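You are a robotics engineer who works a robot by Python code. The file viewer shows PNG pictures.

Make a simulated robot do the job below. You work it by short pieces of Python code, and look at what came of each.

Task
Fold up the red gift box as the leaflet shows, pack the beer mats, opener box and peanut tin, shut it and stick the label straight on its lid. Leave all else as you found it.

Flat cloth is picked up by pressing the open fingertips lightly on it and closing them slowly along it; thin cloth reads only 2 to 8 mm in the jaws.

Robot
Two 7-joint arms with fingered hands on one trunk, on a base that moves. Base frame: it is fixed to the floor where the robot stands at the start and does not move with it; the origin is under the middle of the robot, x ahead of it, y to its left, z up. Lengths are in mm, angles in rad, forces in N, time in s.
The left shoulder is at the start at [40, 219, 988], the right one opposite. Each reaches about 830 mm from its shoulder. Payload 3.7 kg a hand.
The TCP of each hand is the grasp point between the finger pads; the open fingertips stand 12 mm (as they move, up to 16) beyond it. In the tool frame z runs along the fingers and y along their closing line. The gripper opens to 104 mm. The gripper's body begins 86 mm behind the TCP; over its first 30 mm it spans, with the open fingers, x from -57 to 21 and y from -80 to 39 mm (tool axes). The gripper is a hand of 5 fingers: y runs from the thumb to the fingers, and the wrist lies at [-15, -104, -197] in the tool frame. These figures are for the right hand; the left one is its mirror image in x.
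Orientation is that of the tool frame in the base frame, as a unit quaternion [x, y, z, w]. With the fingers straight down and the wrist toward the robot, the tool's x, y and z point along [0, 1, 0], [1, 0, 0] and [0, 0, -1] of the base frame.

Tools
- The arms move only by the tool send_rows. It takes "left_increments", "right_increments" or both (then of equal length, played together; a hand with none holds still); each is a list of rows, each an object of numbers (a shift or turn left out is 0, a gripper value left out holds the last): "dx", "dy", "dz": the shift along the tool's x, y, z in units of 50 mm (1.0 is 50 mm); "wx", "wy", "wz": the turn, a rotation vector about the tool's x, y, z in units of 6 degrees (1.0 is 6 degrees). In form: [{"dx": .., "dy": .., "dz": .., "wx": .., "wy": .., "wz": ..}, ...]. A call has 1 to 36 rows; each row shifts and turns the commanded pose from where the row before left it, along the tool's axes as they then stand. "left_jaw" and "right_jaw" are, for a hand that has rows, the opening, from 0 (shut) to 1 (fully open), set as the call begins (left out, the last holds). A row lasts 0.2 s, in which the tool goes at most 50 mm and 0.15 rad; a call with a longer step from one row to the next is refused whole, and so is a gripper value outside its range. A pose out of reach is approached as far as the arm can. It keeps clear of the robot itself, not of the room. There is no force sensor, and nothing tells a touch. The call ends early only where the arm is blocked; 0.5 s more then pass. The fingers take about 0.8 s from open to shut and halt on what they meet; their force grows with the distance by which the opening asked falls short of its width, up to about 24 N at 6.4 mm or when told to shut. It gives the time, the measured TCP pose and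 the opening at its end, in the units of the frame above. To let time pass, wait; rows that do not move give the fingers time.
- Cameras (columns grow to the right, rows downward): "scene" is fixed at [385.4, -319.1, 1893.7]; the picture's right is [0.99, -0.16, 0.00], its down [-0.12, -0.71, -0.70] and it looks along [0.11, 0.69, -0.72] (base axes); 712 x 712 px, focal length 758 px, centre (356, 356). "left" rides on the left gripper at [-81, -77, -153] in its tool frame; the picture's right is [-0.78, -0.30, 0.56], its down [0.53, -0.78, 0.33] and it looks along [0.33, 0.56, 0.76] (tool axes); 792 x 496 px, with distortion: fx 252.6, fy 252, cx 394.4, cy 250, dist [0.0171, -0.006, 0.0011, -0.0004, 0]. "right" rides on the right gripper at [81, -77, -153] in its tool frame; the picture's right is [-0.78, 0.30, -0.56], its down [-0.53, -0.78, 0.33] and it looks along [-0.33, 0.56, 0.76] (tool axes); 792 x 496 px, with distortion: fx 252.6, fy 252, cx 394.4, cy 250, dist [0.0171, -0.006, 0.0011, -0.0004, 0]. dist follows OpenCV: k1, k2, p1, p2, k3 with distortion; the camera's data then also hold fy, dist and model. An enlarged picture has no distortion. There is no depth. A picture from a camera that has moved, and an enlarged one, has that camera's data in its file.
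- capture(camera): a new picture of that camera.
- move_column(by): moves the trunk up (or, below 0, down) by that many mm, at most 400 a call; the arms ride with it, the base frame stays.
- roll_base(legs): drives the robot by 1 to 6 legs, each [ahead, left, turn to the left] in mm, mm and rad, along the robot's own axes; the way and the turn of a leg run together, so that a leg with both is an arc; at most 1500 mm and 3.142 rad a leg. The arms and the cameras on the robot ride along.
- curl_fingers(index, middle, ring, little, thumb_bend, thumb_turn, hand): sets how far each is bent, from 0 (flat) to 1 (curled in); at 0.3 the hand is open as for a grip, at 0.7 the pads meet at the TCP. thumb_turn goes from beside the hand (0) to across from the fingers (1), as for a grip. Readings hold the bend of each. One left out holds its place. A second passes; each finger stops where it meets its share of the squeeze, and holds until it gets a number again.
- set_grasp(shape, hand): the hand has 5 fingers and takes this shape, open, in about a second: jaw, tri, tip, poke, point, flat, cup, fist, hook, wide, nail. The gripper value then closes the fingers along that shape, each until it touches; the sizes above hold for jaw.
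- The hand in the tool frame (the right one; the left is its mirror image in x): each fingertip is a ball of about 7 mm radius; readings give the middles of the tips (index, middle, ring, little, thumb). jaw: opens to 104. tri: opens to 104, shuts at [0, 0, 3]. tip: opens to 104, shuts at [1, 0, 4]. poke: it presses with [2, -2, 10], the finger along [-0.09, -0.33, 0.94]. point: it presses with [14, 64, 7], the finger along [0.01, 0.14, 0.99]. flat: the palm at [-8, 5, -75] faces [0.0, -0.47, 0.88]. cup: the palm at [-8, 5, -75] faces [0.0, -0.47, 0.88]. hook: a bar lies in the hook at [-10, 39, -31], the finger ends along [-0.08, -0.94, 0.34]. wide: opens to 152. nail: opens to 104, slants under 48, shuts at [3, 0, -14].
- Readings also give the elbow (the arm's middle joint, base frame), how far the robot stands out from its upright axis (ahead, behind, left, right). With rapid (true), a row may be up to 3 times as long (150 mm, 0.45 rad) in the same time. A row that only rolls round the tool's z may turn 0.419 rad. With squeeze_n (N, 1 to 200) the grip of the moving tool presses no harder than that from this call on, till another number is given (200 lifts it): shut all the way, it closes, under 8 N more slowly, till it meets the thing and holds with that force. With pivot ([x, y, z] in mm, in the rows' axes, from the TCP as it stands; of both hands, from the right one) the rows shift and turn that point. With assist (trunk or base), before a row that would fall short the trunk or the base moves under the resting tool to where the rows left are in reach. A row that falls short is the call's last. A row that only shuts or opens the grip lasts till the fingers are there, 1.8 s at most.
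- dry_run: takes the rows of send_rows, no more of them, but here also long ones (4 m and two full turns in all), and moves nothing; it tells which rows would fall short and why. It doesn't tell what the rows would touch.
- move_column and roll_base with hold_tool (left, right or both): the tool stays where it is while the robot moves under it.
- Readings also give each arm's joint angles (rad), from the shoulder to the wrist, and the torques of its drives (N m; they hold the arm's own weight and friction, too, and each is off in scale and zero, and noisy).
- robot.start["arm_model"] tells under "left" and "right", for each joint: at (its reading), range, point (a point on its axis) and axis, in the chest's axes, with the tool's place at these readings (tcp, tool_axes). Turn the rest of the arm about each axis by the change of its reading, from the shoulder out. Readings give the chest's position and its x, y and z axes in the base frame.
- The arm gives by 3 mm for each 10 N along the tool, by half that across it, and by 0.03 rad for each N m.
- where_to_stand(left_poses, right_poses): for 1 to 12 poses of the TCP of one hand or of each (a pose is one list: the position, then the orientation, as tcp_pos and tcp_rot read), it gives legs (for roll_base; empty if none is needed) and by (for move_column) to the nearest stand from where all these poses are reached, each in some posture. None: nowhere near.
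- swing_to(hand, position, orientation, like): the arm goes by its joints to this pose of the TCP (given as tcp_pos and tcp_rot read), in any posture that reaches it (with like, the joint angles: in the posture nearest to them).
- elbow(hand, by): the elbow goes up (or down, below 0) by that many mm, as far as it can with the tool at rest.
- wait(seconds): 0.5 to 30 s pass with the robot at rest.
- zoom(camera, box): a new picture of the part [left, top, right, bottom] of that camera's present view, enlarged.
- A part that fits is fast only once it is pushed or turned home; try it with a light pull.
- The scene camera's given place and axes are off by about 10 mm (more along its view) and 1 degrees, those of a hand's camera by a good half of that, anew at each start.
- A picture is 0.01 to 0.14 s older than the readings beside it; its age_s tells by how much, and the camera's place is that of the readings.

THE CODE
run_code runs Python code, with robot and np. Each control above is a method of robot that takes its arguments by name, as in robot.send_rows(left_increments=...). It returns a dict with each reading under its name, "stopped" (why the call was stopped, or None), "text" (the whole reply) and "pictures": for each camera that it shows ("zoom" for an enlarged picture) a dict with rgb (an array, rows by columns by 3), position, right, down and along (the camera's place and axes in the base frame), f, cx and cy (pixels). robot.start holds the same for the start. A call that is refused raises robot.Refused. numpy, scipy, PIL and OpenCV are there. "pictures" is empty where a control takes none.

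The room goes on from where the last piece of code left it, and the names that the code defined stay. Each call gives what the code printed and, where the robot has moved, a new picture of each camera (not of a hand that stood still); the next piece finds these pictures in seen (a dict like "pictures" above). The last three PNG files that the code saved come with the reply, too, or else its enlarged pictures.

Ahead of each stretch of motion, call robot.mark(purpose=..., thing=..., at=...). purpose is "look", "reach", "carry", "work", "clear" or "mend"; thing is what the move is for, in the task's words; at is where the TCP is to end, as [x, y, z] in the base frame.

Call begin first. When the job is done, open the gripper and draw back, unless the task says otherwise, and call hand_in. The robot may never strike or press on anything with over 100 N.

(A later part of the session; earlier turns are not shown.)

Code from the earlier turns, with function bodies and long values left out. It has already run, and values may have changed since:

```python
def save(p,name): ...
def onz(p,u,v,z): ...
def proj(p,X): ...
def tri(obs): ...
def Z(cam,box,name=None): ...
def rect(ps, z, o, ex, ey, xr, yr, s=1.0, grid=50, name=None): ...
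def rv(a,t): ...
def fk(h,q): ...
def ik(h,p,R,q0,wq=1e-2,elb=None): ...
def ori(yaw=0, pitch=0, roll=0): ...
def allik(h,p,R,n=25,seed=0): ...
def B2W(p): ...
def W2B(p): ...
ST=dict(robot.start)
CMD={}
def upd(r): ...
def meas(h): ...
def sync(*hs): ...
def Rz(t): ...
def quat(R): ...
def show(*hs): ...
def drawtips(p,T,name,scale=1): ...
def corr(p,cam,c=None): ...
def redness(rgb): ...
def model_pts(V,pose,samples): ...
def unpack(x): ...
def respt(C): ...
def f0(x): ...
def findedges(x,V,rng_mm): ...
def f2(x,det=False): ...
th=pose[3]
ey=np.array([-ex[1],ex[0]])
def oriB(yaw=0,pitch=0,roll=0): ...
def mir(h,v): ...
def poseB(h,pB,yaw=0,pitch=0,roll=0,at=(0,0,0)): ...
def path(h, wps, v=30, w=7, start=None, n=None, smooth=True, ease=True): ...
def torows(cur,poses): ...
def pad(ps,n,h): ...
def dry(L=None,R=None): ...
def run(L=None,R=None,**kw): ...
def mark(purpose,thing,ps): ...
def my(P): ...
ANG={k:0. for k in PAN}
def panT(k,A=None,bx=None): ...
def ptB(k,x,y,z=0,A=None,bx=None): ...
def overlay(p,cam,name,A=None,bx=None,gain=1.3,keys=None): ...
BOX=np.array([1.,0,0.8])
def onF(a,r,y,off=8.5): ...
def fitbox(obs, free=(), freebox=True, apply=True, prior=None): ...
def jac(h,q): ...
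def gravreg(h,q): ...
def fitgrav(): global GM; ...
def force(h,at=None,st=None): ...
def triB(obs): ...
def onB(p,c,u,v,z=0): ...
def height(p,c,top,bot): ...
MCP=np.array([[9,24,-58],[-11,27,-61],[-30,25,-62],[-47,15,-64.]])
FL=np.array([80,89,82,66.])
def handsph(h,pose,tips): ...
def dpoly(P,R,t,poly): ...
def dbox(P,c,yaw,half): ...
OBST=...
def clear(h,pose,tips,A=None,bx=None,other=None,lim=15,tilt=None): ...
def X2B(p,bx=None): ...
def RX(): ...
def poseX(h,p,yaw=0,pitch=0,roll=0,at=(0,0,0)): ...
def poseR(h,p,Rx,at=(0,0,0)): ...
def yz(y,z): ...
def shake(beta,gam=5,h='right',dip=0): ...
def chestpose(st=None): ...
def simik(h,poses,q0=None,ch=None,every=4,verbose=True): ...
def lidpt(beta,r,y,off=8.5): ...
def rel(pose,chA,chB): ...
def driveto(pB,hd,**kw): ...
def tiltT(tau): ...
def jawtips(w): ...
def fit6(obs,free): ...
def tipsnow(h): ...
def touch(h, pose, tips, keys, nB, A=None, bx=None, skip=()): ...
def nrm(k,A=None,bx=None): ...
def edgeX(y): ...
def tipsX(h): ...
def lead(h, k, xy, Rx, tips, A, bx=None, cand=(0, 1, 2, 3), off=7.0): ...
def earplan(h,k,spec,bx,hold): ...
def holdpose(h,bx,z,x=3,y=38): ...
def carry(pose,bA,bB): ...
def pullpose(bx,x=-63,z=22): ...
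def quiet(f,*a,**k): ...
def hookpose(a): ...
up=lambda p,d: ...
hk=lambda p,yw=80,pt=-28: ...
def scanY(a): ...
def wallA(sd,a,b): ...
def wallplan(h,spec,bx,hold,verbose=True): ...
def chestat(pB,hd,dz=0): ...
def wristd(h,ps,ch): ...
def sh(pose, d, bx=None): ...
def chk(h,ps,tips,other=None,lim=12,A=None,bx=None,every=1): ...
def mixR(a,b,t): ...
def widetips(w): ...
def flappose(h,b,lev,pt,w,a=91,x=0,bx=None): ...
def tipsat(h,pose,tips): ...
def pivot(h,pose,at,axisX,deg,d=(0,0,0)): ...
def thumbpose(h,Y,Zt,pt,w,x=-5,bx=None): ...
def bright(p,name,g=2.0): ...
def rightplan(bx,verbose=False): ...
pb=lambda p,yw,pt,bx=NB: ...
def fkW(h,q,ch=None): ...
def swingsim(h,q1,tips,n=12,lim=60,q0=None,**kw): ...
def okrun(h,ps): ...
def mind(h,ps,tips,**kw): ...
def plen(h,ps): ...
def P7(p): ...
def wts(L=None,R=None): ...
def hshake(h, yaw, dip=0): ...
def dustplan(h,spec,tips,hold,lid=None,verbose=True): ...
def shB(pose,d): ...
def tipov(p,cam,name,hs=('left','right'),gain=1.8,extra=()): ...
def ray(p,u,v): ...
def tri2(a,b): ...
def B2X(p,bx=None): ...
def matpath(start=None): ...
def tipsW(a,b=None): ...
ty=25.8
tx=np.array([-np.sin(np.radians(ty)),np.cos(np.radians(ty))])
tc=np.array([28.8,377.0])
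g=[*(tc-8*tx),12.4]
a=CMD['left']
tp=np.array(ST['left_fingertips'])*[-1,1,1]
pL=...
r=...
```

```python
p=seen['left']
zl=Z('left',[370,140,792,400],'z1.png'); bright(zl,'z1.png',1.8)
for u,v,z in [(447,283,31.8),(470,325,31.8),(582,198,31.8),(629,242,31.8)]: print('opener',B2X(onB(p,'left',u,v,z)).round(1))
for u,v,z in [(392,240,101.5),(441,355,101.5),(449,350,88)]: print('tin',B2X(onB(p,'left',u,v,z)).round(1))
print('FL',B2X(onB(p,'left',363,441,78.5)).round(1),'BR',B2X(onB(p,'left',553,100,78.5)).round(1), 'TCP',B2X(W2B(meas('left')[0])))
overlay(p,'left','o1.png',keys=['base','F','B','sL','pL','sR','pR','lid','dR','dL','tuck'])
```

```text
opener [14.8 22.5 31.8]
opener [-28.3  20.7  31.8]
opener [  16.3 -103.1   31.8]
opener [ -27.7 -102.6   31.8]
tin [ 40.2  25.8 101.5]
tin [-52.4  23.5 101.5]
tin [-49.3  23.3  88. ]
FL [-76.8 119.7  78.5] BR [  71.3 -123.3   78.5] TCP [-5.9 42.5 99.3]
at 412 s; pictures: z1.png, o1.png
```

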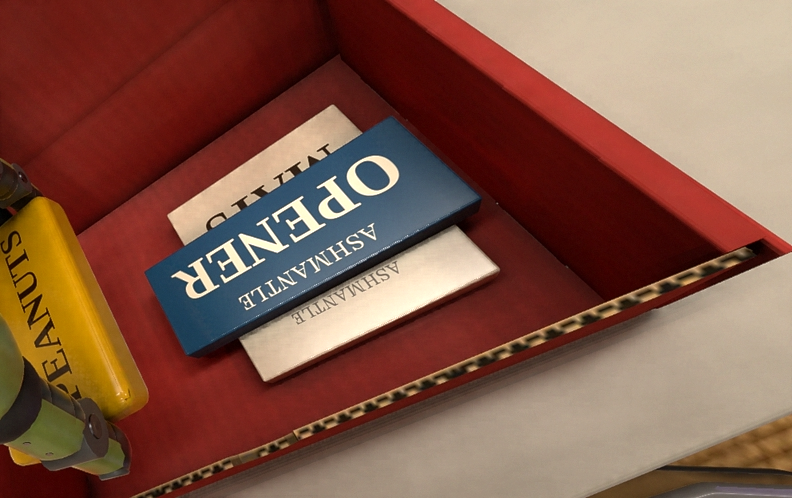

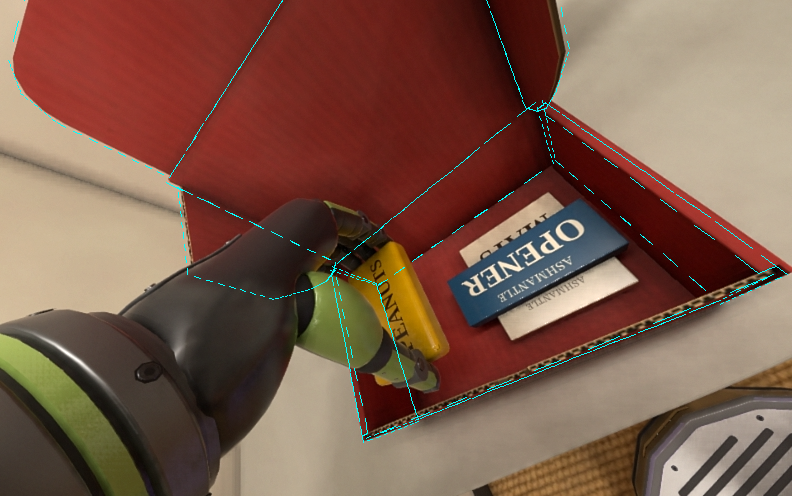

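```python
sync('left')
pL=path('left',[(*poseX('left',[-2,45,86],yaw=-0.5,roll=3),10),(*poseX('left',[-1,46,44],yaw=-0.8,roll=3),16),(*poseX('left',[-1,46,15.3],yaw=-0.8,roll=3),10)])
print(len(pL)); chk('left',pL,tp,lim=10)
mark('carry','peanut tin',pL)
r=run(pL,None); print(r['stopped']); show('left'); print(B2X(W2B(meas('left')[0]))); print(tipsX('left').round(1))
print(MCP,FL)
```

```text
8
   left 1 dL/f3:10
   left 2 dL/f3:10
   left 6 base/tip0:5 B/f1:10 table/tip0:7
   left 7 base/tip0:2 B/f1:9 table/tip0:4
None
left tcpB [22.4 52.8 15.5] err [1.5 1.7 0.2] rot err [ 0.2 -0.1 -0.2] w 91.2 bend [0.37, 0.38, 0.38, 0.42, 0.22, 0.98]
   q [0.649, 0.213, -0.934, 1.562, 0.291, -1.237, 0.496] elbowB [-316.2  253.7  167.5] tq [12.82, -2.21, 4.74, 4.42, -0.28, 0.51, 0.08]
   tipsB [[69.6, 37.9, 11.3], [73.0, 55.4, 11.4], [75.9, 69.9, 17.7], [75.3, 85.3, 31.9], [-32.1, 64.0, 12.7]]
t 414.2 base [26.7, 375.0, 0.744] chest [32.0, 376.9, 1192.0]
[ 0.2 47.9 15.5]
[[ 49.3  41.5  11.3]
 [ 49.6  59.3  11.4]
 [ 49.9  74.1  17.7]
 [ 46.6  89.2  31.9]
 [-55.4  49.5  12.7]]
[[  9.  24. -58.]
 [-11.  27. -61.]
 [-30.  25. -62.]
 [-47.  15. -64.]] [80. 89. 82. 66.]
at 414 s; pictures: scene, left
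```

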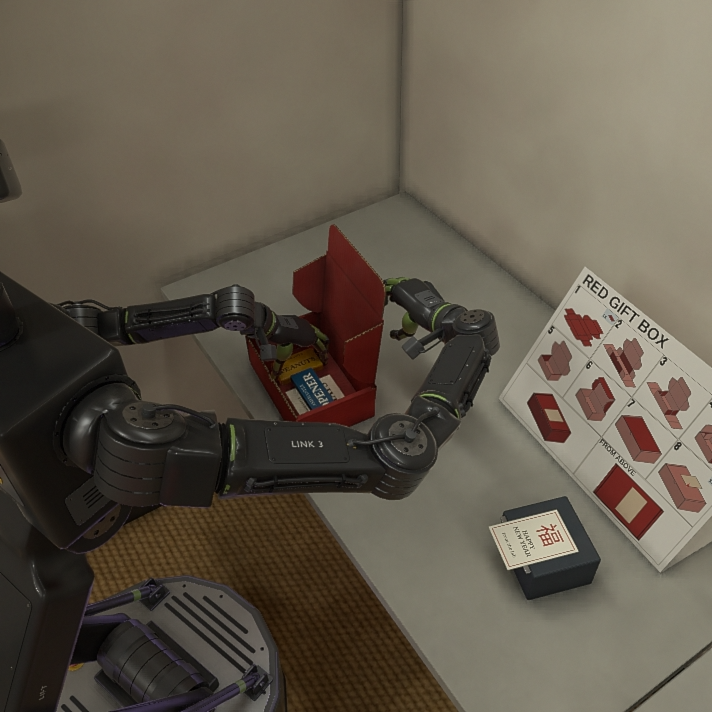

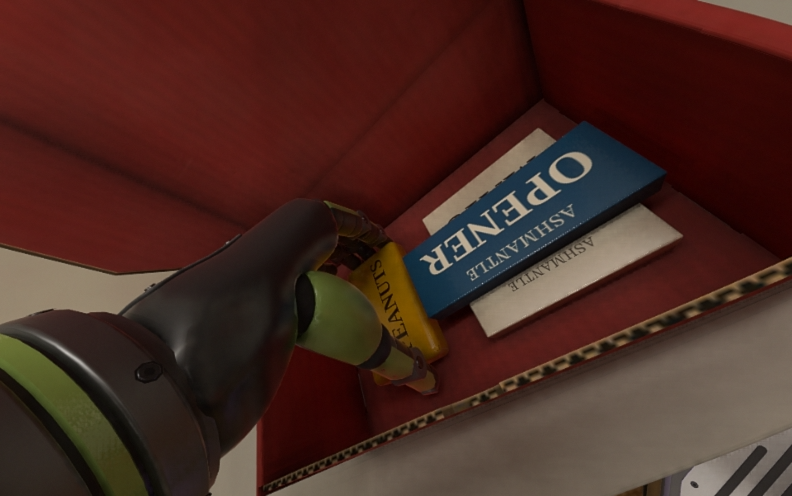

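```python
for k in ('opener','nuts','mats'): OBST.pop(k,None)
def lidA(phi,B=90,tuck=0): 
    A=dict(ANG); A.update(B=B,lid=180-B-phi,tuck=tuck); return A
def lidpush(phi,rho,Y,yaw,pitch,roll,tips,B=90,tuck=0,h='right',verbose=True):
    A=lidA(phi,B,tuck); P=ptB('lid',153+rho,Y,0,A); n=nrm('lid',A)
    pose=poseB(h,P,yaw+BOX[2],pitch,roll,at=tips[0])
    pose,s=touch(h,pose,tips,['lid','tuck'],np.array(n),A)
    if verbose: print(phi,rho,s,'TCP',B2X(W2B(pose[0])).round(0))
    return pose
tR=np.array(ST['right_fingertips']); print(tR, nrm('lid'))
spec=[(97.5,118,5,96,35,8,86.5,0),(88,122,5,96,35,8,89,2),(78,126,5,96,35,7,90,4),(68,130,5,96,35,5,90,3),(58,134,5,96,35,3,90,2)]
PP=[lidpush(a[0],a[1],a[2],a[3],a[4],a[5],tR,a[6],a[7]) for a in spec]
hL=poseX('left',[0,45,14],yaw=-0.8,roll=3)
for a,pp in zip(spec,PP):
    A=lidA(a[0],a[6],a[7]); print(a[0],'R:',clear('right',pp,tR,A,lim=16,other=('left',hL,widetips(97))),'| L:',clear('left',hL,widetips(97),A,lim=14))
print(wristd('right',PP,chestpose()))
```

```text
[[  5.7  30.4   3.9]
 [-11.6  29.2   4.7]
 [-27.4  30.2   0.1]
 [-41.4  31.5 -12.5]
 [  0.  -31.1   3.8]] [-1.   0.2  0.1]
97.5 118 thumb on tuck at [ 315. -101.] s=-16 TCP [119. -22. 178.]
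88 122 tip0 on lid at [275.   5.] s=-9 TCP [ 88. -22. 185.]
78 126 thumb on lid at [243. -45.] s=-11 TCP [ 67. -22. 189.]
68 130 thumb on lid at [247. -45.] s=-16 TCP [ 49. -22. 190.]
58 134 thumb on lid at [252. -45.] s=-21 TCP [ 30. -21. 188.]
97.5 R: lid/thumb:3 tuck/thumb:0 dR/thumb:9 | L: base/tip0:1 F/thumb:10 B/f1:5 pL/palm:12 iL/palm:12 table/tip0:3
88 R: lid/tip0:0 tuck/thumb:1 dR/thumb:10 | L: base/tip0:1 F/thumb:10 B/f1:3 pL/palm:12 iL/palm:12 table/tip0:3
78 R: lid/thumb:0 tuck/f0:7 dR/thumb:15 | L: base/tip0:1 F/thumb:10 B/f1:3 pL/palm:12 iL/palm:12 table/tip0:3
68 R: lid/thumb:0 tuck/f0:14 | L: base/tip0:1 F/thumb:10 B/f1:3 dL/palm:9 pL/palm:12 iL/palm:12 table/tip0:3
58 R: lid/thumb:0 | L: base/tip0:1 F/thumb:10 B/f1:3 dL/palm:6 pL/palm:12 iL/palm:12 table/tip0:3
[544.9 514.5 492.  471.6 451.1]
at 414 s; pictures: none, as the robot has not moved
```

```python
tR=np.array(widetips(6))
spec=[(97.5,120,35,98,35,10,86.5,0),(88,124,35,98,35,9,89,2),(78,128,35,97,35,7,90,3),(68,132,32,96,35,5,90,2),(58,136,28,95,35,3,90,1)]
PP=[lidpush(a[0],a[1],a[2],a[3],a[4],a[5],tR,a[6],a[7]) for a in spec]
for a,pp in zip(spec,PP):
    A=lidA(a[0],a[6],a[7]); print(a[0],'R:',clear('right',pp,tR,A,lim=16,other=('left',hL,widetips(97))))
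print(wristd('right',PP,chestpose()))
sync('right')
pre=sh(PP[0],(10,0,0))
pR=path('right',[(*pre,26)]+[(*p,9) for p in PP],v=9)
print(len(pR),okrun('right',pR)[0]); chk('right',pR[:5],tR,lim=12); simik('right',pR,every=4)
# left exit with lid at 58
A=lidA(58)
ex=[poseX('left',[0,45,30],yaw=-0.8,roll=3),poseX('left',[-18,40,55],roll=3,pitch=4),poseX('left',[-38,34,92],roll=2,pitch=12),poseX('left',[-100,28,108],pitch=25),poseX('left',[-175,20,130],pitch=35)]
for e,w in zip(ex,(97,60,20,6,6)): print(clear('left',e,widetips(w),A,lim=20,other=('right',PP[-1],tR)))
```

```text
97.5 120 thumb on tuck at [329. -53.] s=-13 TCP [116.  25. 191.]
88 124 tip0 on lid at [277.  35.] s=-9 TCP [ 89.  25. 198.]
78 128 tip0 on lid at [281.  35.] s=-9 TCP [ 65.  25. 201.]
68 132 tip0 on lid at [285.  32.] s=-9 TCP [ 41.  22. 200.]
58 136 thumb on lid at [276.  10.] s=-10 TCP [ 19.  18. 195.]
97.5 R: lid/f0:1 tuck/thumb:0
88 R: lid/tip0:0 tuck/f0:2
78 R: lid/tip0:0 tuck/f0:4
68 R: lid/tip0:0 tuck/f0:6
58 R: lid/thumb:0 tuck/tip0:7
[562.1 533.9 504.4 475.5 448.3]
17 True
   right 2 tuck/thumb:10
   right 3 lid/f0:11 tuck/thumb:10
   right 4 lid/f0:3 tuck/thumb:2
   0 [1.15, 0.65, -1.17, 0.99, 2.47, -1.03, -1.32] e0.0 elb [-106. -388.  307.] wr [ 156. -258.  278.]
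   4 [1.2, 0.51, -1.21, 0.93, 2.45, -0.98, -1.25] e0.0 elb [ -90. -344.  312.] wr [ 159. -189.  289.]
   8 [1.18, 0.61, -1.24, 1.2, 2.41, -0.83, -1.16] e0.0 elb [ -99. -376.  312.] wr [ 122. -183.  297.]
   12 [1.16, 0.71, -1.28, 1.45, 2.34, -0.65, -1.08] e0.0 elb [-111. -405.  314.] wr [  78. -180.  300.]
   16 [1.16, 0.79, -1.34, 1.63, 2.26, -0.5, -1.02] e0.0 elb [-120. -425.  317.] wr [  39. -179.  296.]
Traceback (most recent call last):
  File "code226", line 14, in <module>
    for e,w in zip(ex,(97,60,20,6,6)): print(clear('left',e,widetips(w),A,lim=20,other=('right',PP[-1],tR)))
                                             ~~~~~^^^^^^^^^^^^^^^^^^^^^^^^^^^^^^^^^^^^^^^^^^^^^^^^^^^^^^^^^
  File "code26", line 28, in clear
    P,r,nm=handsph(h,pose,tips); D={}
           ~~~~~~~^^^^^^^^^^^^^
  File "code26", line 18, in handsph
    p,R=pose; P=np.array([W2B(p+R@mir(h,a)) for a,_,_ in S]); return P,np.array([a[1] for a in S]),[a[2] for a in S]
                          ~~~^^^^^^^^^^^^^^
  File "code9", line 6, in W2B
    d=np.array(p[:2])-O; return np.array([d@ex,d@ey,p[2]-ZT])
                                          ~^~~
ValueError: setting an array element with a sequence. The requested array has an inhomogeneous shape after 3 dimensions. The detected shape was (5, 2, 3) + inhomogeneous part.
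at 414 s; pictures: scene
```

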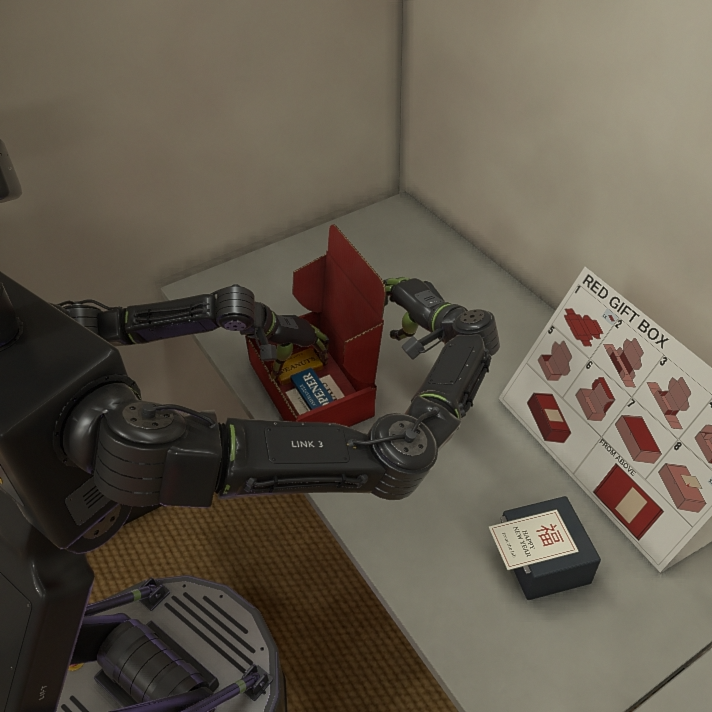

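```python
EXITP=ex; ex=np.array([ey[1],-ey[0]]); print(ex,np.cos(th),np.sin(th))
import builtins,dis
used=set()
def walk(co):
    for i in dis.get_instructions(co):
        if i.opname=='LOAD_GLOBAL': used.add(i.argval)
    for c_ in co.co_consts:
        if hasattr(c_,'co_code'): walk(c_)
core='Z bright overlay fitbox rect triB onB proj upd meas sync show force tipsX tipsat ori poseB poseX poseR yz hshake rv sh mixR pivot lead touch widetips path run dry okrun mark driveto rel carry chestpose wristd simik fkW swingsim ptB panT nrm clear chk mind corr B2W W2B handsph dpoly dbox ik fk jac gravreg torows pad onz tri X2B RX mir model_pts'.split()
for n_ in core: walk(globals()[n_].__code__)
print(sorted(u for u in used if not hasattr(builtins,u) and not callable(globals().get(u))))
A=lidA(58)
for e,w in zip(EXITP,(97,60,20,6,6)): print(clear('left',e,widetips(w),A,lim=20,other=('right',PP[-1],tR)))
```

```text
[0.9 0.5] 0.878478888854056 0.4777811652187046
['AM', 'ANG', 'BOX', 'CAL', 'CMD', 'FL', 'GM', 'Image', 'ImageDraw', 'LIM', 'MCP', 'O', 'OBST', 'PAN', 'R0', 'ST', 'TIPS', 'ZT', 'cv2', 'ex', 'ey', 'lb', 'lh', 'lw', 'lx', 'ly', 'np', 'robot', 'th']
base/tip0:17 F/thumb:10 B/f1:3 lid/f1:6 eBL/f3:19 dL/palm:6 pL/f3:16 iL/f3:16 table/tip0:19
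F/thumb:9 lid/f1:14 dL/palm:11
F/thumb:13 dL/palm:18
at 414 s; pictures: none, as the robot has not moved
```

```python
sync('left','right')
a=CMD['left']
pL=[a,a]+path('left',[sh(a,(0,-2.5,-2)),sh(a,(0,-2.5,-13.5))],v=4,smooth=False)
pR=path('right',[pre],v=20,n=len(pL))
print(len(pL),len(pR))
robot.mark(purpose='reach',thing='lid of the gift box',at=[float(x) for x in pR[-1][0]])
r=run(pL,pR,left_jaw=0.645,right_jaw=0.04,squeeze_n=200); print(r['stopped']); show(); force('left',at=(0,0,0)); print(tipsX('left').round(1))
```

```text
7 7
None
left tcpB [22.9 51.1 10.5] err [1.  0.8 8.5] rot err [-0.1 -1.3  0.2] w 92.6 bend [0.33, 0.33, 0.32, 0.31, 0.36, 0.98]
   q [0.634, 0.208, -0.939, 1.548, 0.26, -1.203, 0.51] elbowB [-315.6  251.4  164.8] tq [7.13, -1.21, 2.07, 1.64, 0.46, 0.2, 0.08]
   tipsB [[77.3, 34.5, 7.5], [80.0, 51.2, 7.9], [84.4, 66.2, 12.9], [87.4, 81.1, 33.2], [-33.2, 62.9, 7.5]]
right tcpB [141.   10.8 191. ] err [-0.9  2.  -0.1] rot err [ 0.2 -0.3 -0.1] w 5.9 bend [0.68, 0.67, 0.68, 0.68, 0.68, 1.0]
   q [1.196, 0.473, -1.159, 0.846, 2.417, -1.037, -1.272] elbowB [ -95.4 -330.4  310.9] tq [18.92, 1.79, 5.47, 2.84, 0.96, 0.13, -0.17]
   tipsB [[136.2, 21.8, 194.7], [153.2, 20.8, 190.7], [170.1, 17.7, 191.8], [184.9, 12.7, 201.0], [139.6, 3.6, 182.7]]
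t 416.8 base [26.7, 375.0, 0.744] chest [29.0, 377.2, 1192.4]
left pushes with (B) [  1.   -2.  -13.5] resid [-0.5 -0.2  0.9 -0.2  0.1 -0.   0. ]
[[ 57.4  39.5   7.5]
 [ 57.2  56.4   7.9]
 [ 58.9  71.9  12.9]
 [ 59.2  87.2  33.2]
 [-56.3  48.2   7.5]]
at 417 s; pictures: scene, right, left
```

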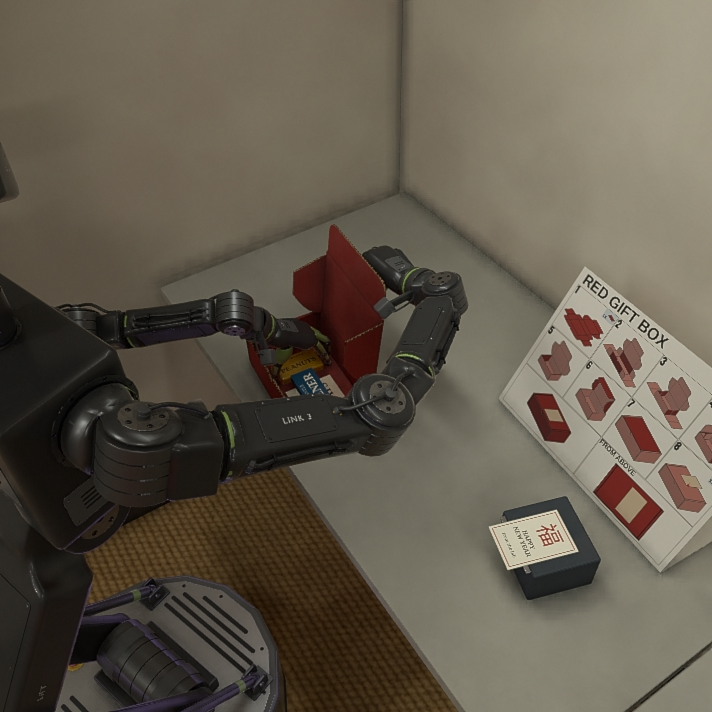

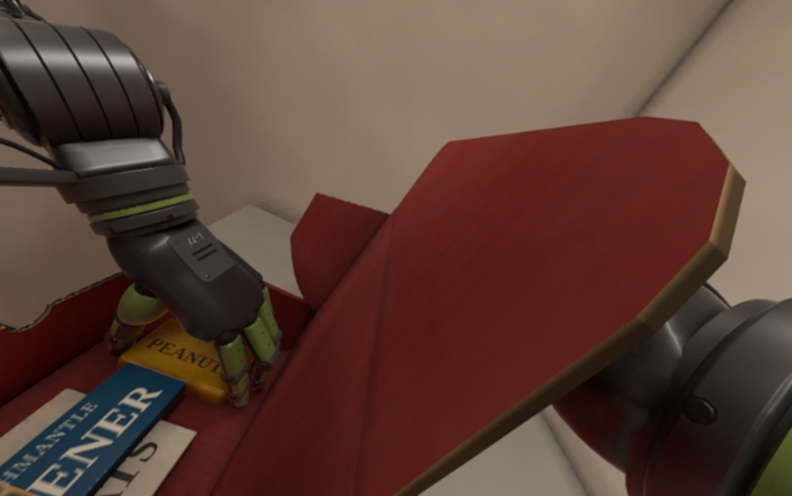

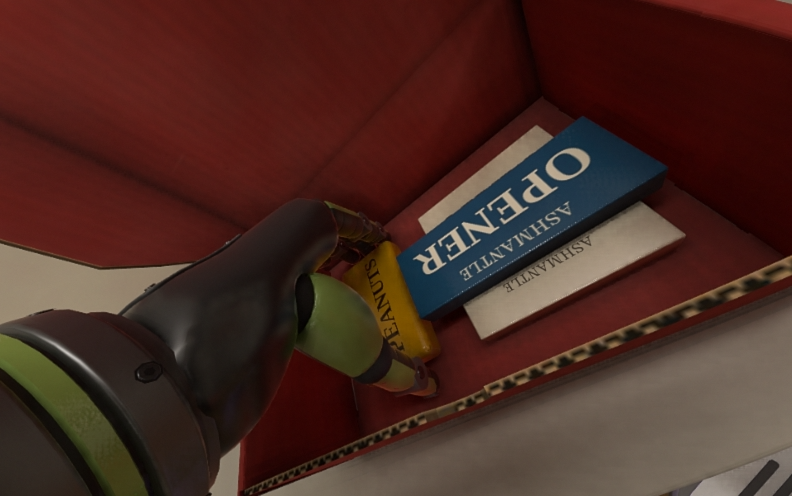

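```python
P76=lidpush(75,129,35,97,35,7,tR,90,3)
pR=path('right',[(*PP[0],8),(*PP[1],9),(*P76,9)],v=9)
a=CMD['left']; pL=[sh(a,(0,0,-2)),sh(a,(0,0,-4))]
mark('work','lid of the gift box',pR)
r=run(pL,pR); print(r['stopped']); show(); force('left',at=(0,0,0)); force('right',at=(6,7,4))
```

```text
75 129 tip0 on lid at [282.  35.] s=-9 TCP [ 58.  25. 201.]
None
left tcpB [25.  48.4  9.6] err [ 3.1 -1.9 11.6] rot err [-0.4 -1.5 -0. ] w 95.9 bend [0.37, 0.36, 0.38, 0.44, 0.34, 0.98]
   q [0.634, 0.202, -0.939, 1.534, 0.262, -1.187, 0.503] elbowB [-314.4  246.2  168.2] tq [4.58, 0.43, 0.89, -0.5, 0.97, -1.16, -0.05]
   tipsB [[72.5, 32.8, 6.5], [77.2, 48.8, 9.5], [78.9, 66.7, 12.3], [73.7, 80.8, 24.7], [-31.3, 60.4, 6.1]]
right tcpB [ 75.3  21.2 202.2] err [0.1 0.6 1.1] rot err [ 0.1 -0.3  0.1] w 4.6 bend [0.68, 0.67, 0.68, 0.68, 0.68, 1.0]
   q [1.141, 0.672, -1.225, 1.356, 2.339, -0.737, -1.1] elbowB [-113.8 -391.3  309.3] tq [17.03, 1.32, 6.12, 3.24, 0.67, 0.02, -0.12]
   tipsB [[70.2, 30.7, 205.7], [87.6, 31.0, 202.5], [104.4, 27.7, 204.5], [118.6, 22.6, 214.4], [74.2, 13.9, 193.8]]
t 419.1 base [26.7, 375.0, 0.744] chest [29.4, 375.8, 1193.0]
left pushes with (B) [ -3.6   0.2 -16.9] resid [ 0.2 -0.6  1.1 -0.7  0.3 -0.1  0. ]
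right pushes with (B) [-1.5  0.  -0.9] resid [ 1.4  0.  -0.5  0.5 -0.1 -0.1 -0.1]
at 419 s; pictures: scene, right, left
```

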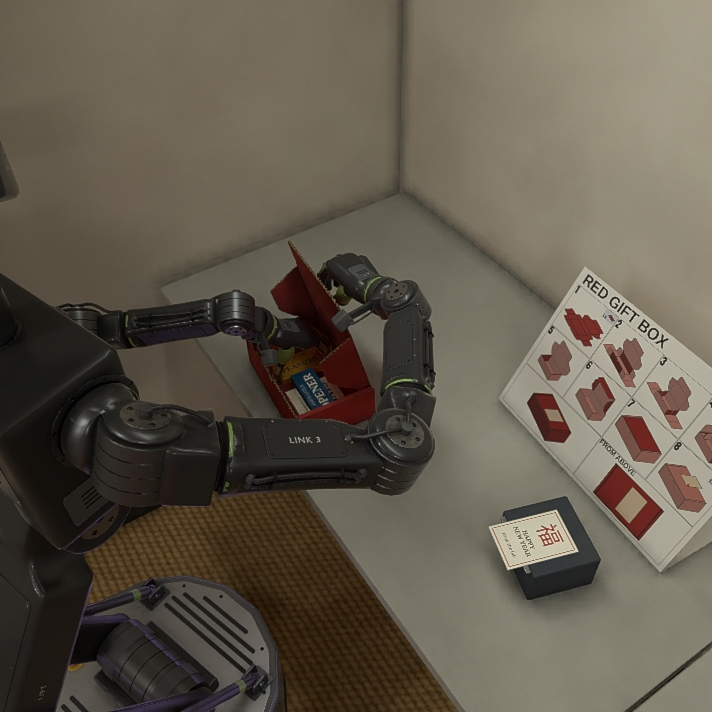

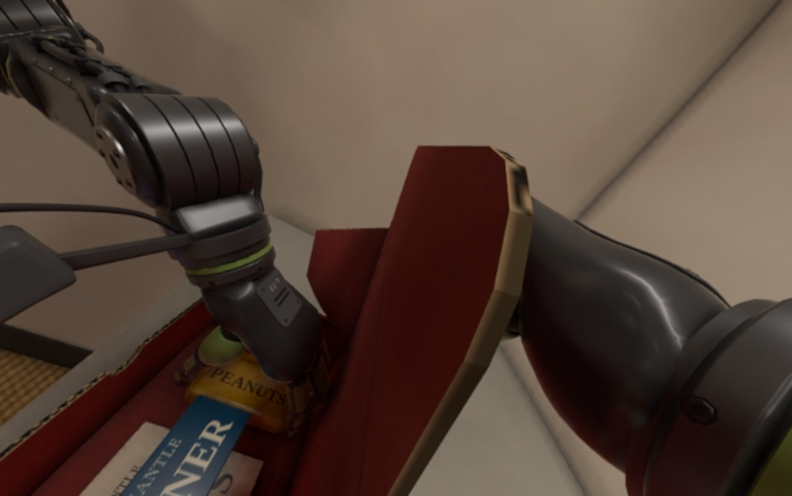

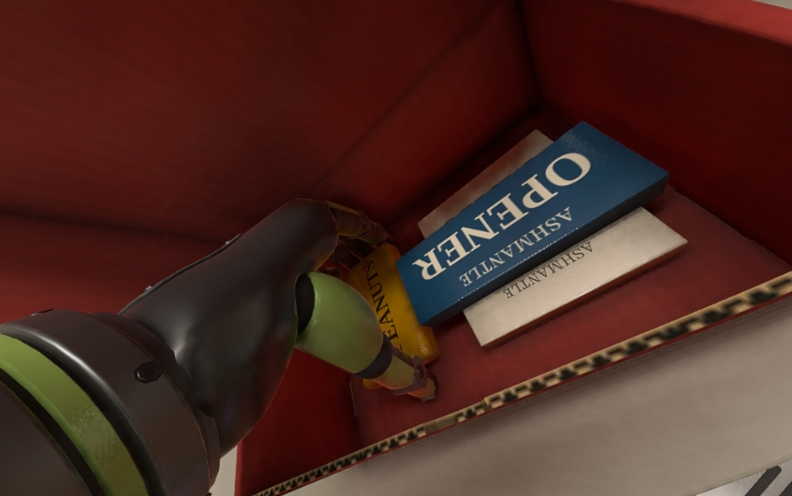

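```python
zs=Z('scene',[250,235,410,425],'z1.png'); bright(zs,'z1.png',1.9)
overlay(zs,'scene','o1.png',A=lidA(75,90,2),keys=['F','B','sR','pR','lid','dR','dL','tuck','pL'],gain=1.8)
zr=Z('right',[260,200,420,400],'z2.png'); bright(zr,'z2.png',2.2)
```

```text
at 419 s; pictures: z1.png, o1.png, z2.png
```

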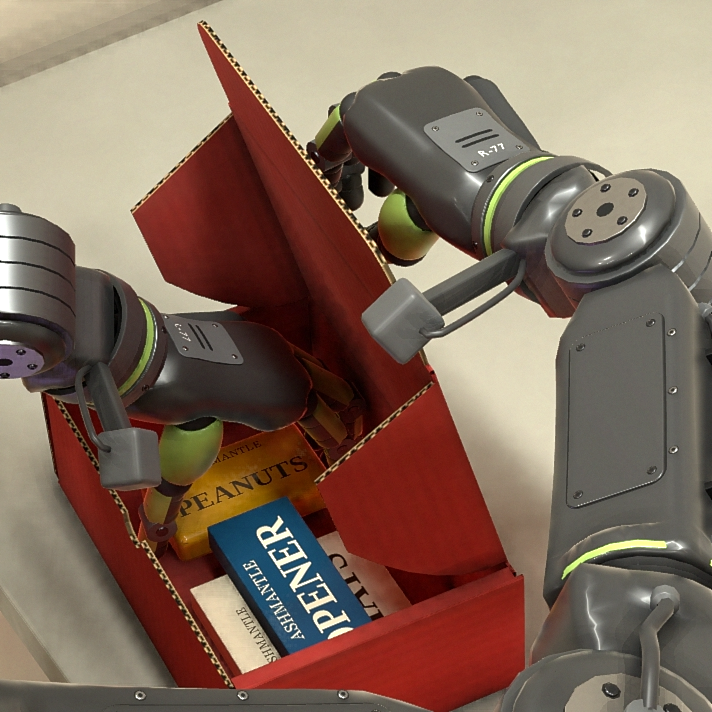

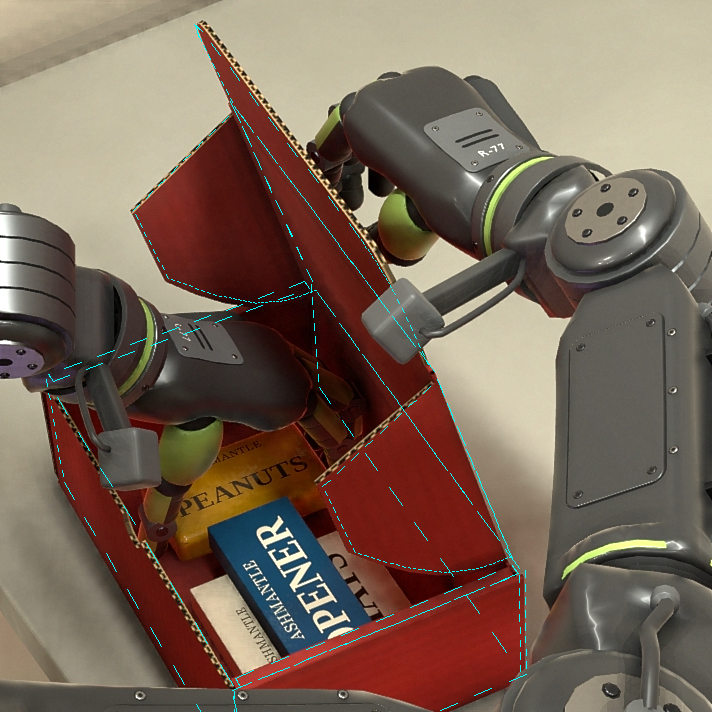

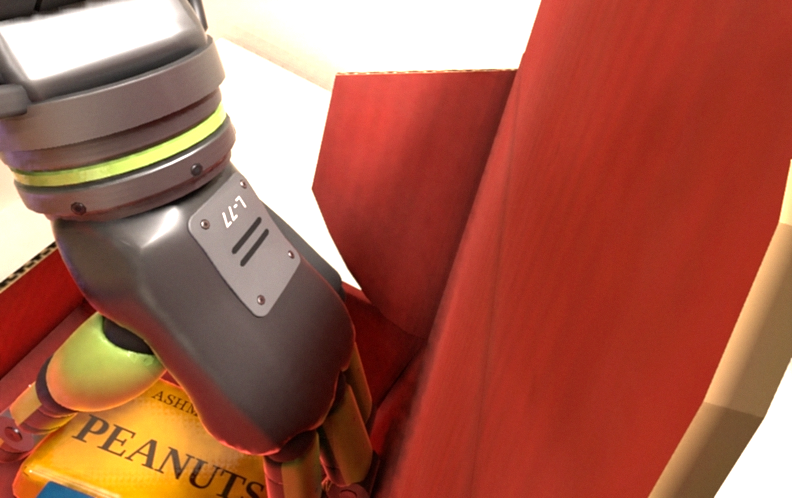

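```python
pR=path('right',[(*PP[3],9),(*PP[4],9)],v=9)
mark('work','lid of the gift box',pR)
r=run(None,pR); print(r['stopped']); show(); force('left',at=(0,0,0)); force('right',at=(6,7,4))
zs=Z('scene',[235,245,395,425],'z1.png'); bright(zs,'z1.png',1.9)
overlay(zs,'scene','o1.png',A=lidA(58,90,1),keys=['F','B','sR','pR','lid','dR','dL','tuck','pL'],gain=1.8)
```

```text
None
left tcpB [25.1 48.6  9.6] err [ 3.2 -1.7 11.6] rot err [-0.2 -1.4  0.1] w 95.3 bend [0.37, 0.36, 0.38, 0.44, 0.3, 0.98]
   q [0.634, 0.202, -0.939, 1.534, 0.26, -1.185, 0.504] elbowB [-314.4  246.2  168.2] tq [4.56, 0.39, 0.71, -0.47, 0.79, -1.05, -0.01]
   tipsB [[72.6, 33.1, 6.3], [77.3, 49.1, 9.4], [79.0, 66.9, 12.3], [75.0, 80.2, 26.3], [-31.2, 60.5, 6.3]]
right tcpB [ 36.4  20.  195.6] err [ 0.7 -0.2  0.4] rot err [ 0.2 -0.2  0.1] w 6.0 bend [0.67, 0.67, 0.68, 0.68, 0.68, 1.0]
   q [1.127, 0.78, -1.306, 1.613, 2.258, -0.524, -1.031] elbowB [-124.2 -421.6  313. ] tq [14.73, 1.84, 6.38, 3.22, 0.61, 0.05, -0.12]
   tipsB [[31.1, 31.8, 199.2], [49.0, 29.4, 196.7], [65.5, 25.5, 199.8], [78.9, 19.9, 210.7], [36.4, 12.3, 186.7]]
t 420.8 base [26.7, 375.1, 0.744] chest [29.4, 375.9, 1193.2]
left pushes with (B) [ -2.5  -0.1 -17.5] resid [ 0.1 -0.6  0.8 -0.5  0.2 -0.1  0. ]
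right pushes with (B) [-1.9 -0.7 -1. ] resid [ 0.8  0.1 -0.2  0.5 -0.  -0.  -0.2]
at 421 s; pictures: scene, right, z1.png, o1.png
```

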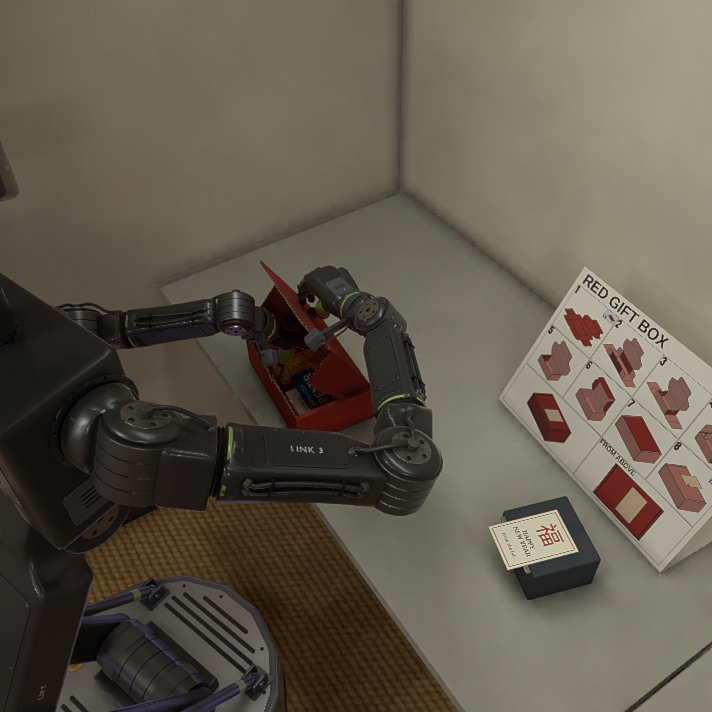

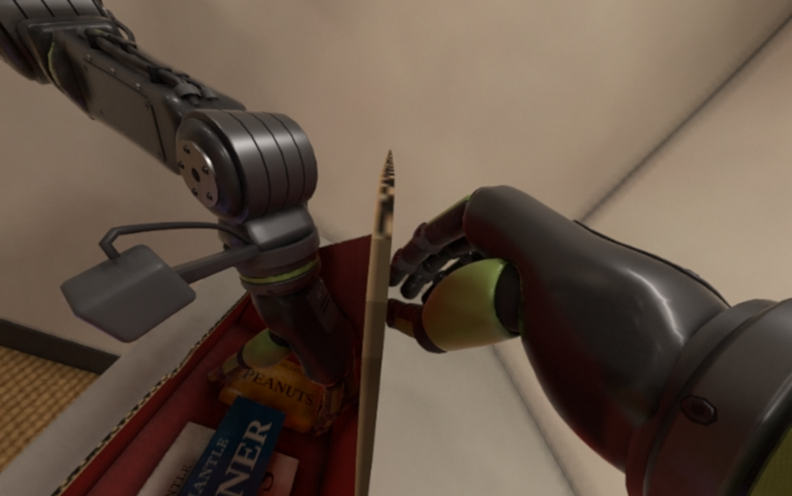

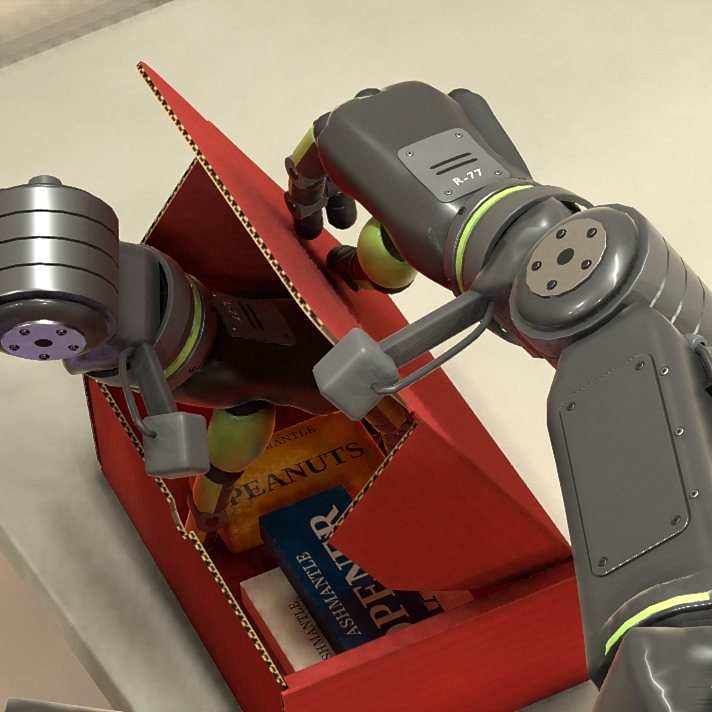

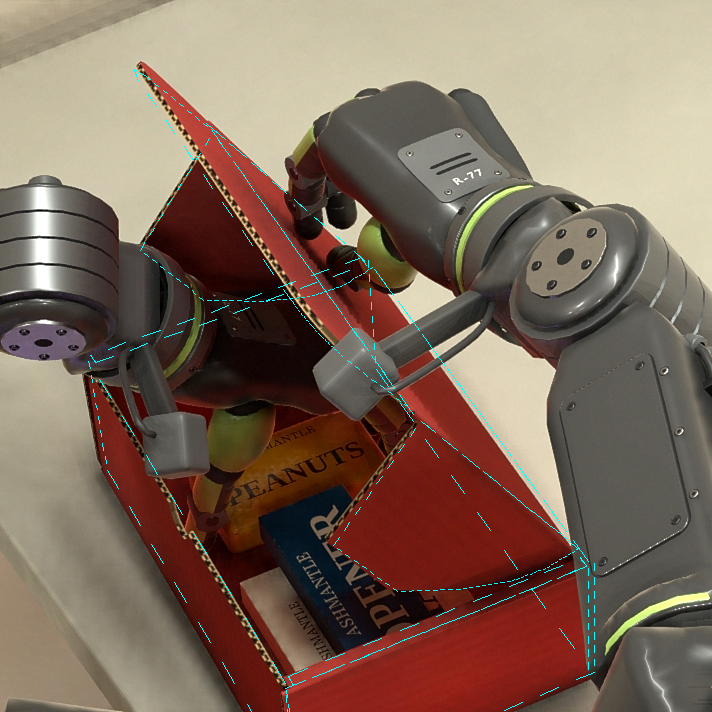

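```python
ANG.update(B=90,lid=31.5,tuck=0.5)
tR=np.array(ST['right_fingertips'])
a=meas('left')
e1=path('left',[poseX('left',[1,45,12],yaw=-0.8,roll=3),poseX('left',[-2,45,34],yaw=-0.8,roll=3)],v=9,smooth=False)
e2=path('left',[(*poseX('left',[-10,42,50],roll=3,pitch=2),10),(*poseX('left',[-36,38,94],roll=2,pitch=10),20),poseX('left',[-104,60,114],pitch=16),poseX('left',[-118,140,128],pitch=22),poseX('left',[-112,200,142],pitch=32)],v=32,start=e1[-1])
print(len(e1),len(e2),okrun('left',e1+e2)); print(wristd('left',e2,chestpose()).round(0))
chk('left',e1[1:],widetips(97),lim=6)
ws=np.maximum(97-np.arange(len(e2))*20,20)
for i,(p_,w) in enumerate(zip(e2,ws)): print(i,w,clear('left',p_,widetips(w),lim=18,other=('right',CMD['right'],tR)))
simik('left',e1+e2,every=4)
```

```text
6 13 (True, 'every row is in reach\nleft fingertips at the last pose, as now bent (base frame): [[300.0, 839.0, 948.0], [295.0, 856.0, 949.0], [287.0, 871.0, 951.0], [271.0, 880.0, 959.0], [210.0, 816.0, 892.0]]')
[452. 443. 428. 407. 384. 353. 314. 298. 293. 292. 295. 307. 315.]
   left 0 base/tip0:-4 B/f1:2 table/tip0:-2
   left 1 base/tip0:3 B/f1:2 dL/palm:6 table/tip0:5
   left 2 B/f1:3 dL/palm:6
   left 3 B/f1:4 dL/palm:6
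   left 4 B/f1:5 lid/f1:5 dL/palm:6
0 97 F/thumb:7 B/f1:6 lid/f1:5 dL/palm:7 pL/f3:17 iL/f3:17
1 77 F/thumb:13 B/f1:15 lid/f1:7 dL/palm:8
2 57 F/thumb:15 lid/f1:10 dL/palm:9
3 37 F/thumb:16 lid/f1:13 dL/palm:10
4 20 F/thumb:17 dL/palm:12
5 20 F/thumb:8 dL/f3:14
6 20 
7 20 
8 20 
9 20 
10 20 
11 20 
12 20 
   0 [0.63, 0.2, -0.94, 1.51, 0.27, -1.19, 0.5] e0.0 elb [-316.  245.  166.] wr [-80.  74. 199.]
   4 [0.66, 0.21, -0.92, 1.58, 0.3, -1.27, 0.5] e0.0 elb [-310.  250.  172.] wr [-82.  74. 228.]
   8 [0.63, 0.25, -0.91, 1.73, 0.26, -1.32, 0.55] e0.0 elb [-320.  259.  168.] wr [-106.   75.  248.]
   12 [0.45, 0.47, -0.86, 2.2, 0.16, -1.33, 0.65] e0.0 elb [-392.  311.  157.] wr [-214.  110.  275.]
   16 [0.27, 0.87, -0.62, 2.27, 0.29, -0.88, 0.67] e0.0 elb [-480.  397.  211.] wr [-248.  226.  267.]
   18 [0.18, 0.96, -0.52, 2.2, 0.28, -0.62, 0.69] e0.0 elb [-506.  411.  229.] wr [-249.  270.  254.]
at 421 s; pictures: scene
```

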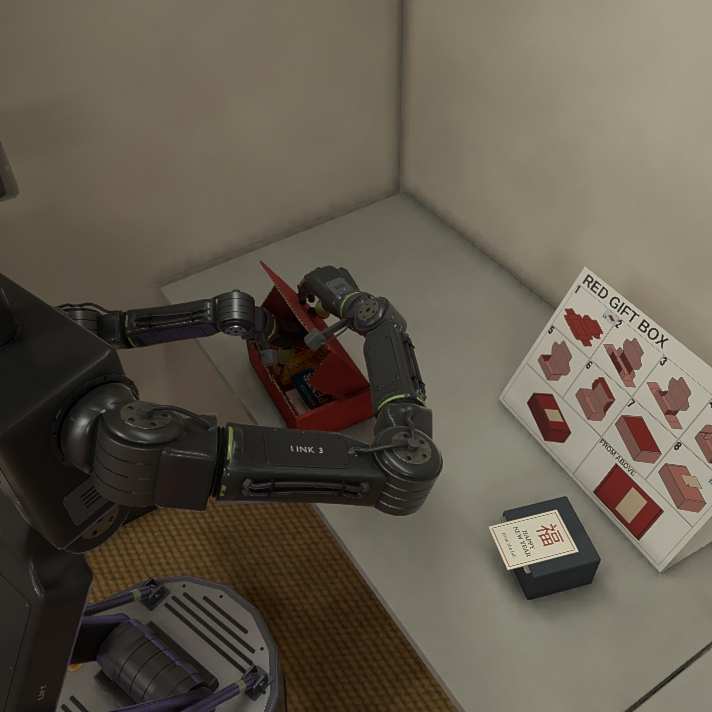

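```python
e2=path('left',[(*poseX('left',[-10,42,50],roll=3,pitch=2),10),(*poseX('left',[-36,38,98],roll=2,pitch=9),20),poseX('left',[-102,56,120],yaw=3,pitch=14),poseX('left',[-116,125,130],yaw=8,pitch=22),poseX('left',[-110,172,142],yaw=12,pitch=30)],v=30,start=e1[-1])
ws=np.maximum(97-np.arange(len(e2))*20,20)
for i,(p_,w) in enumerate(zip(e2,ws)):
    s_=clear('left',p_,widetips(w),lim=12,other=('right',CMD['right'],tR))
    if s_: print(i,w,s_)
print(okrun('left',e1+e2)[0])
mark('clear','peanut tin',e2)
r=run(e1,None); print(r['stopped']); print(tipsX('left').round(1))
if not r['stopped']:
    r=run(e2,None,left_jaw=0.13); print(r['stopped']); show()
```

```text
0 97 F/thumb:7 B/f1:7 lid/f1:5 dL/palm:7
1 77 F/thumb:12 lid/f1:7 dL/palm:8
2 57 lid/f1:9 dL/palm:9
3 37 lid/f1:12 dL/palm:10
True
None
[[ 52.7  38.2  30. ]
 [ 52.   55.5  30.8]
 [ 52.3  72.5  35.9]
 [ 47.4  85.9  52.1]
 [-60.8  45.1  32.1]]
None
left tcpB [-65.8 193.9 143.2] err [-1.3 -0.3  1.2] rot err [-0.2  0.1  0. ] w 18.7 bend [0.62, 0.63, 0.62, 0.62, 0.63, 1.0]
   q [0.218, 0.766, -0.614, 2.309, -0.021, -1.025, 0.853] elbowB [-483.1  377.1  182.3] tq [7.68, 4.08, 5.0, 4.39, -0.72, 0.69, 0.05]
   tipsB [[-48.1, 188.7, 147.8], [-50.7, 205.6, 147.9], [-50.9, 222.7, 152.6], [-55.9, 237.3, 163.2], [-80.1, 192.9, 131.1]]
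right tcpB [ 36.7  20.3 194.7] err [ 0.9  0.1 -0.5] rot err [ 0.2 -0.1  0.2] w 5.5 bend [0.67, 0.67, 0.68, 0.68, 0.67, 1.0]
   q [1.131, 0.784, -1.306, 1.616, 2.257, -0.525, -1.026] elbowB [-126.5 -423.9  313.4] tq [15.17, 2.53, 6.77, 2.97, 0.58, 0.33, -0.12]
   tipsB [[31.1, 31.4, 197.6], [49.3, 29.7, 195.8], [65.8, 25.9, 198.9], [79.2, 20.3, 209.8], [36.0, 13.3, 185.7]]
t 426.0 base [26.7, 375.0, 0.744] chest [29.4, 377.0, 1193.3]
at 426 s; pictures: scene, left
```

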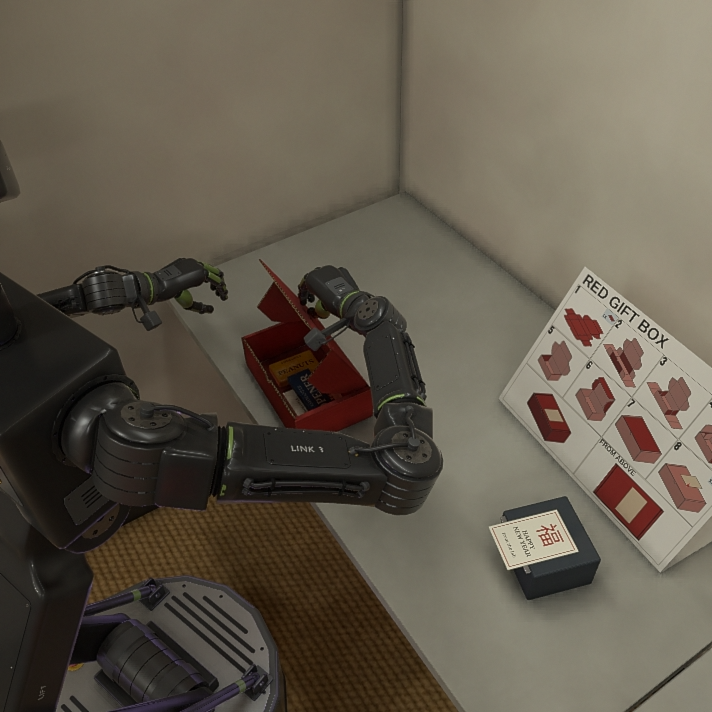

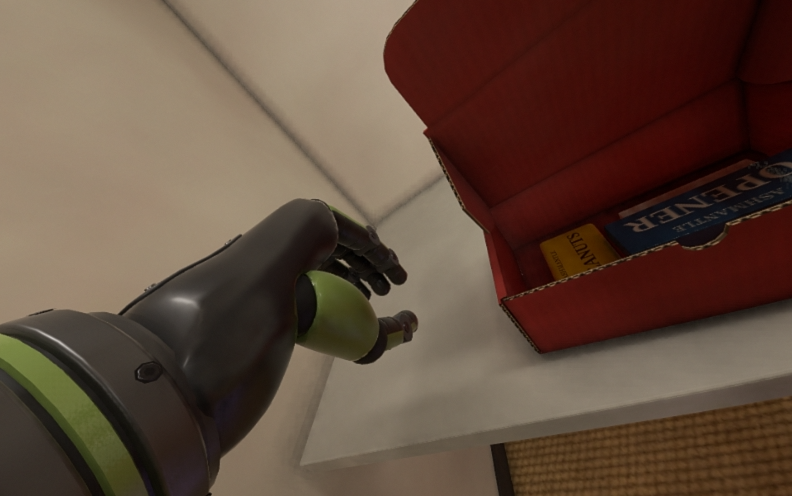

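```python
zs=Z('scene',[230,250,400,440],'z1.png'); bright(zs,'z1.png',1.9)
zl=Z('left',[370,0,792,380],'z2.png'); bright(zl,'z2.png',2.0)
overlay(zl,'left','o1.png',keys=['F','B','sL','pL','lid','dR','dL','tuck'],gain=1.8)
```

```text
at 426 s; pictures: z1.png, z2.png, o1.png
```

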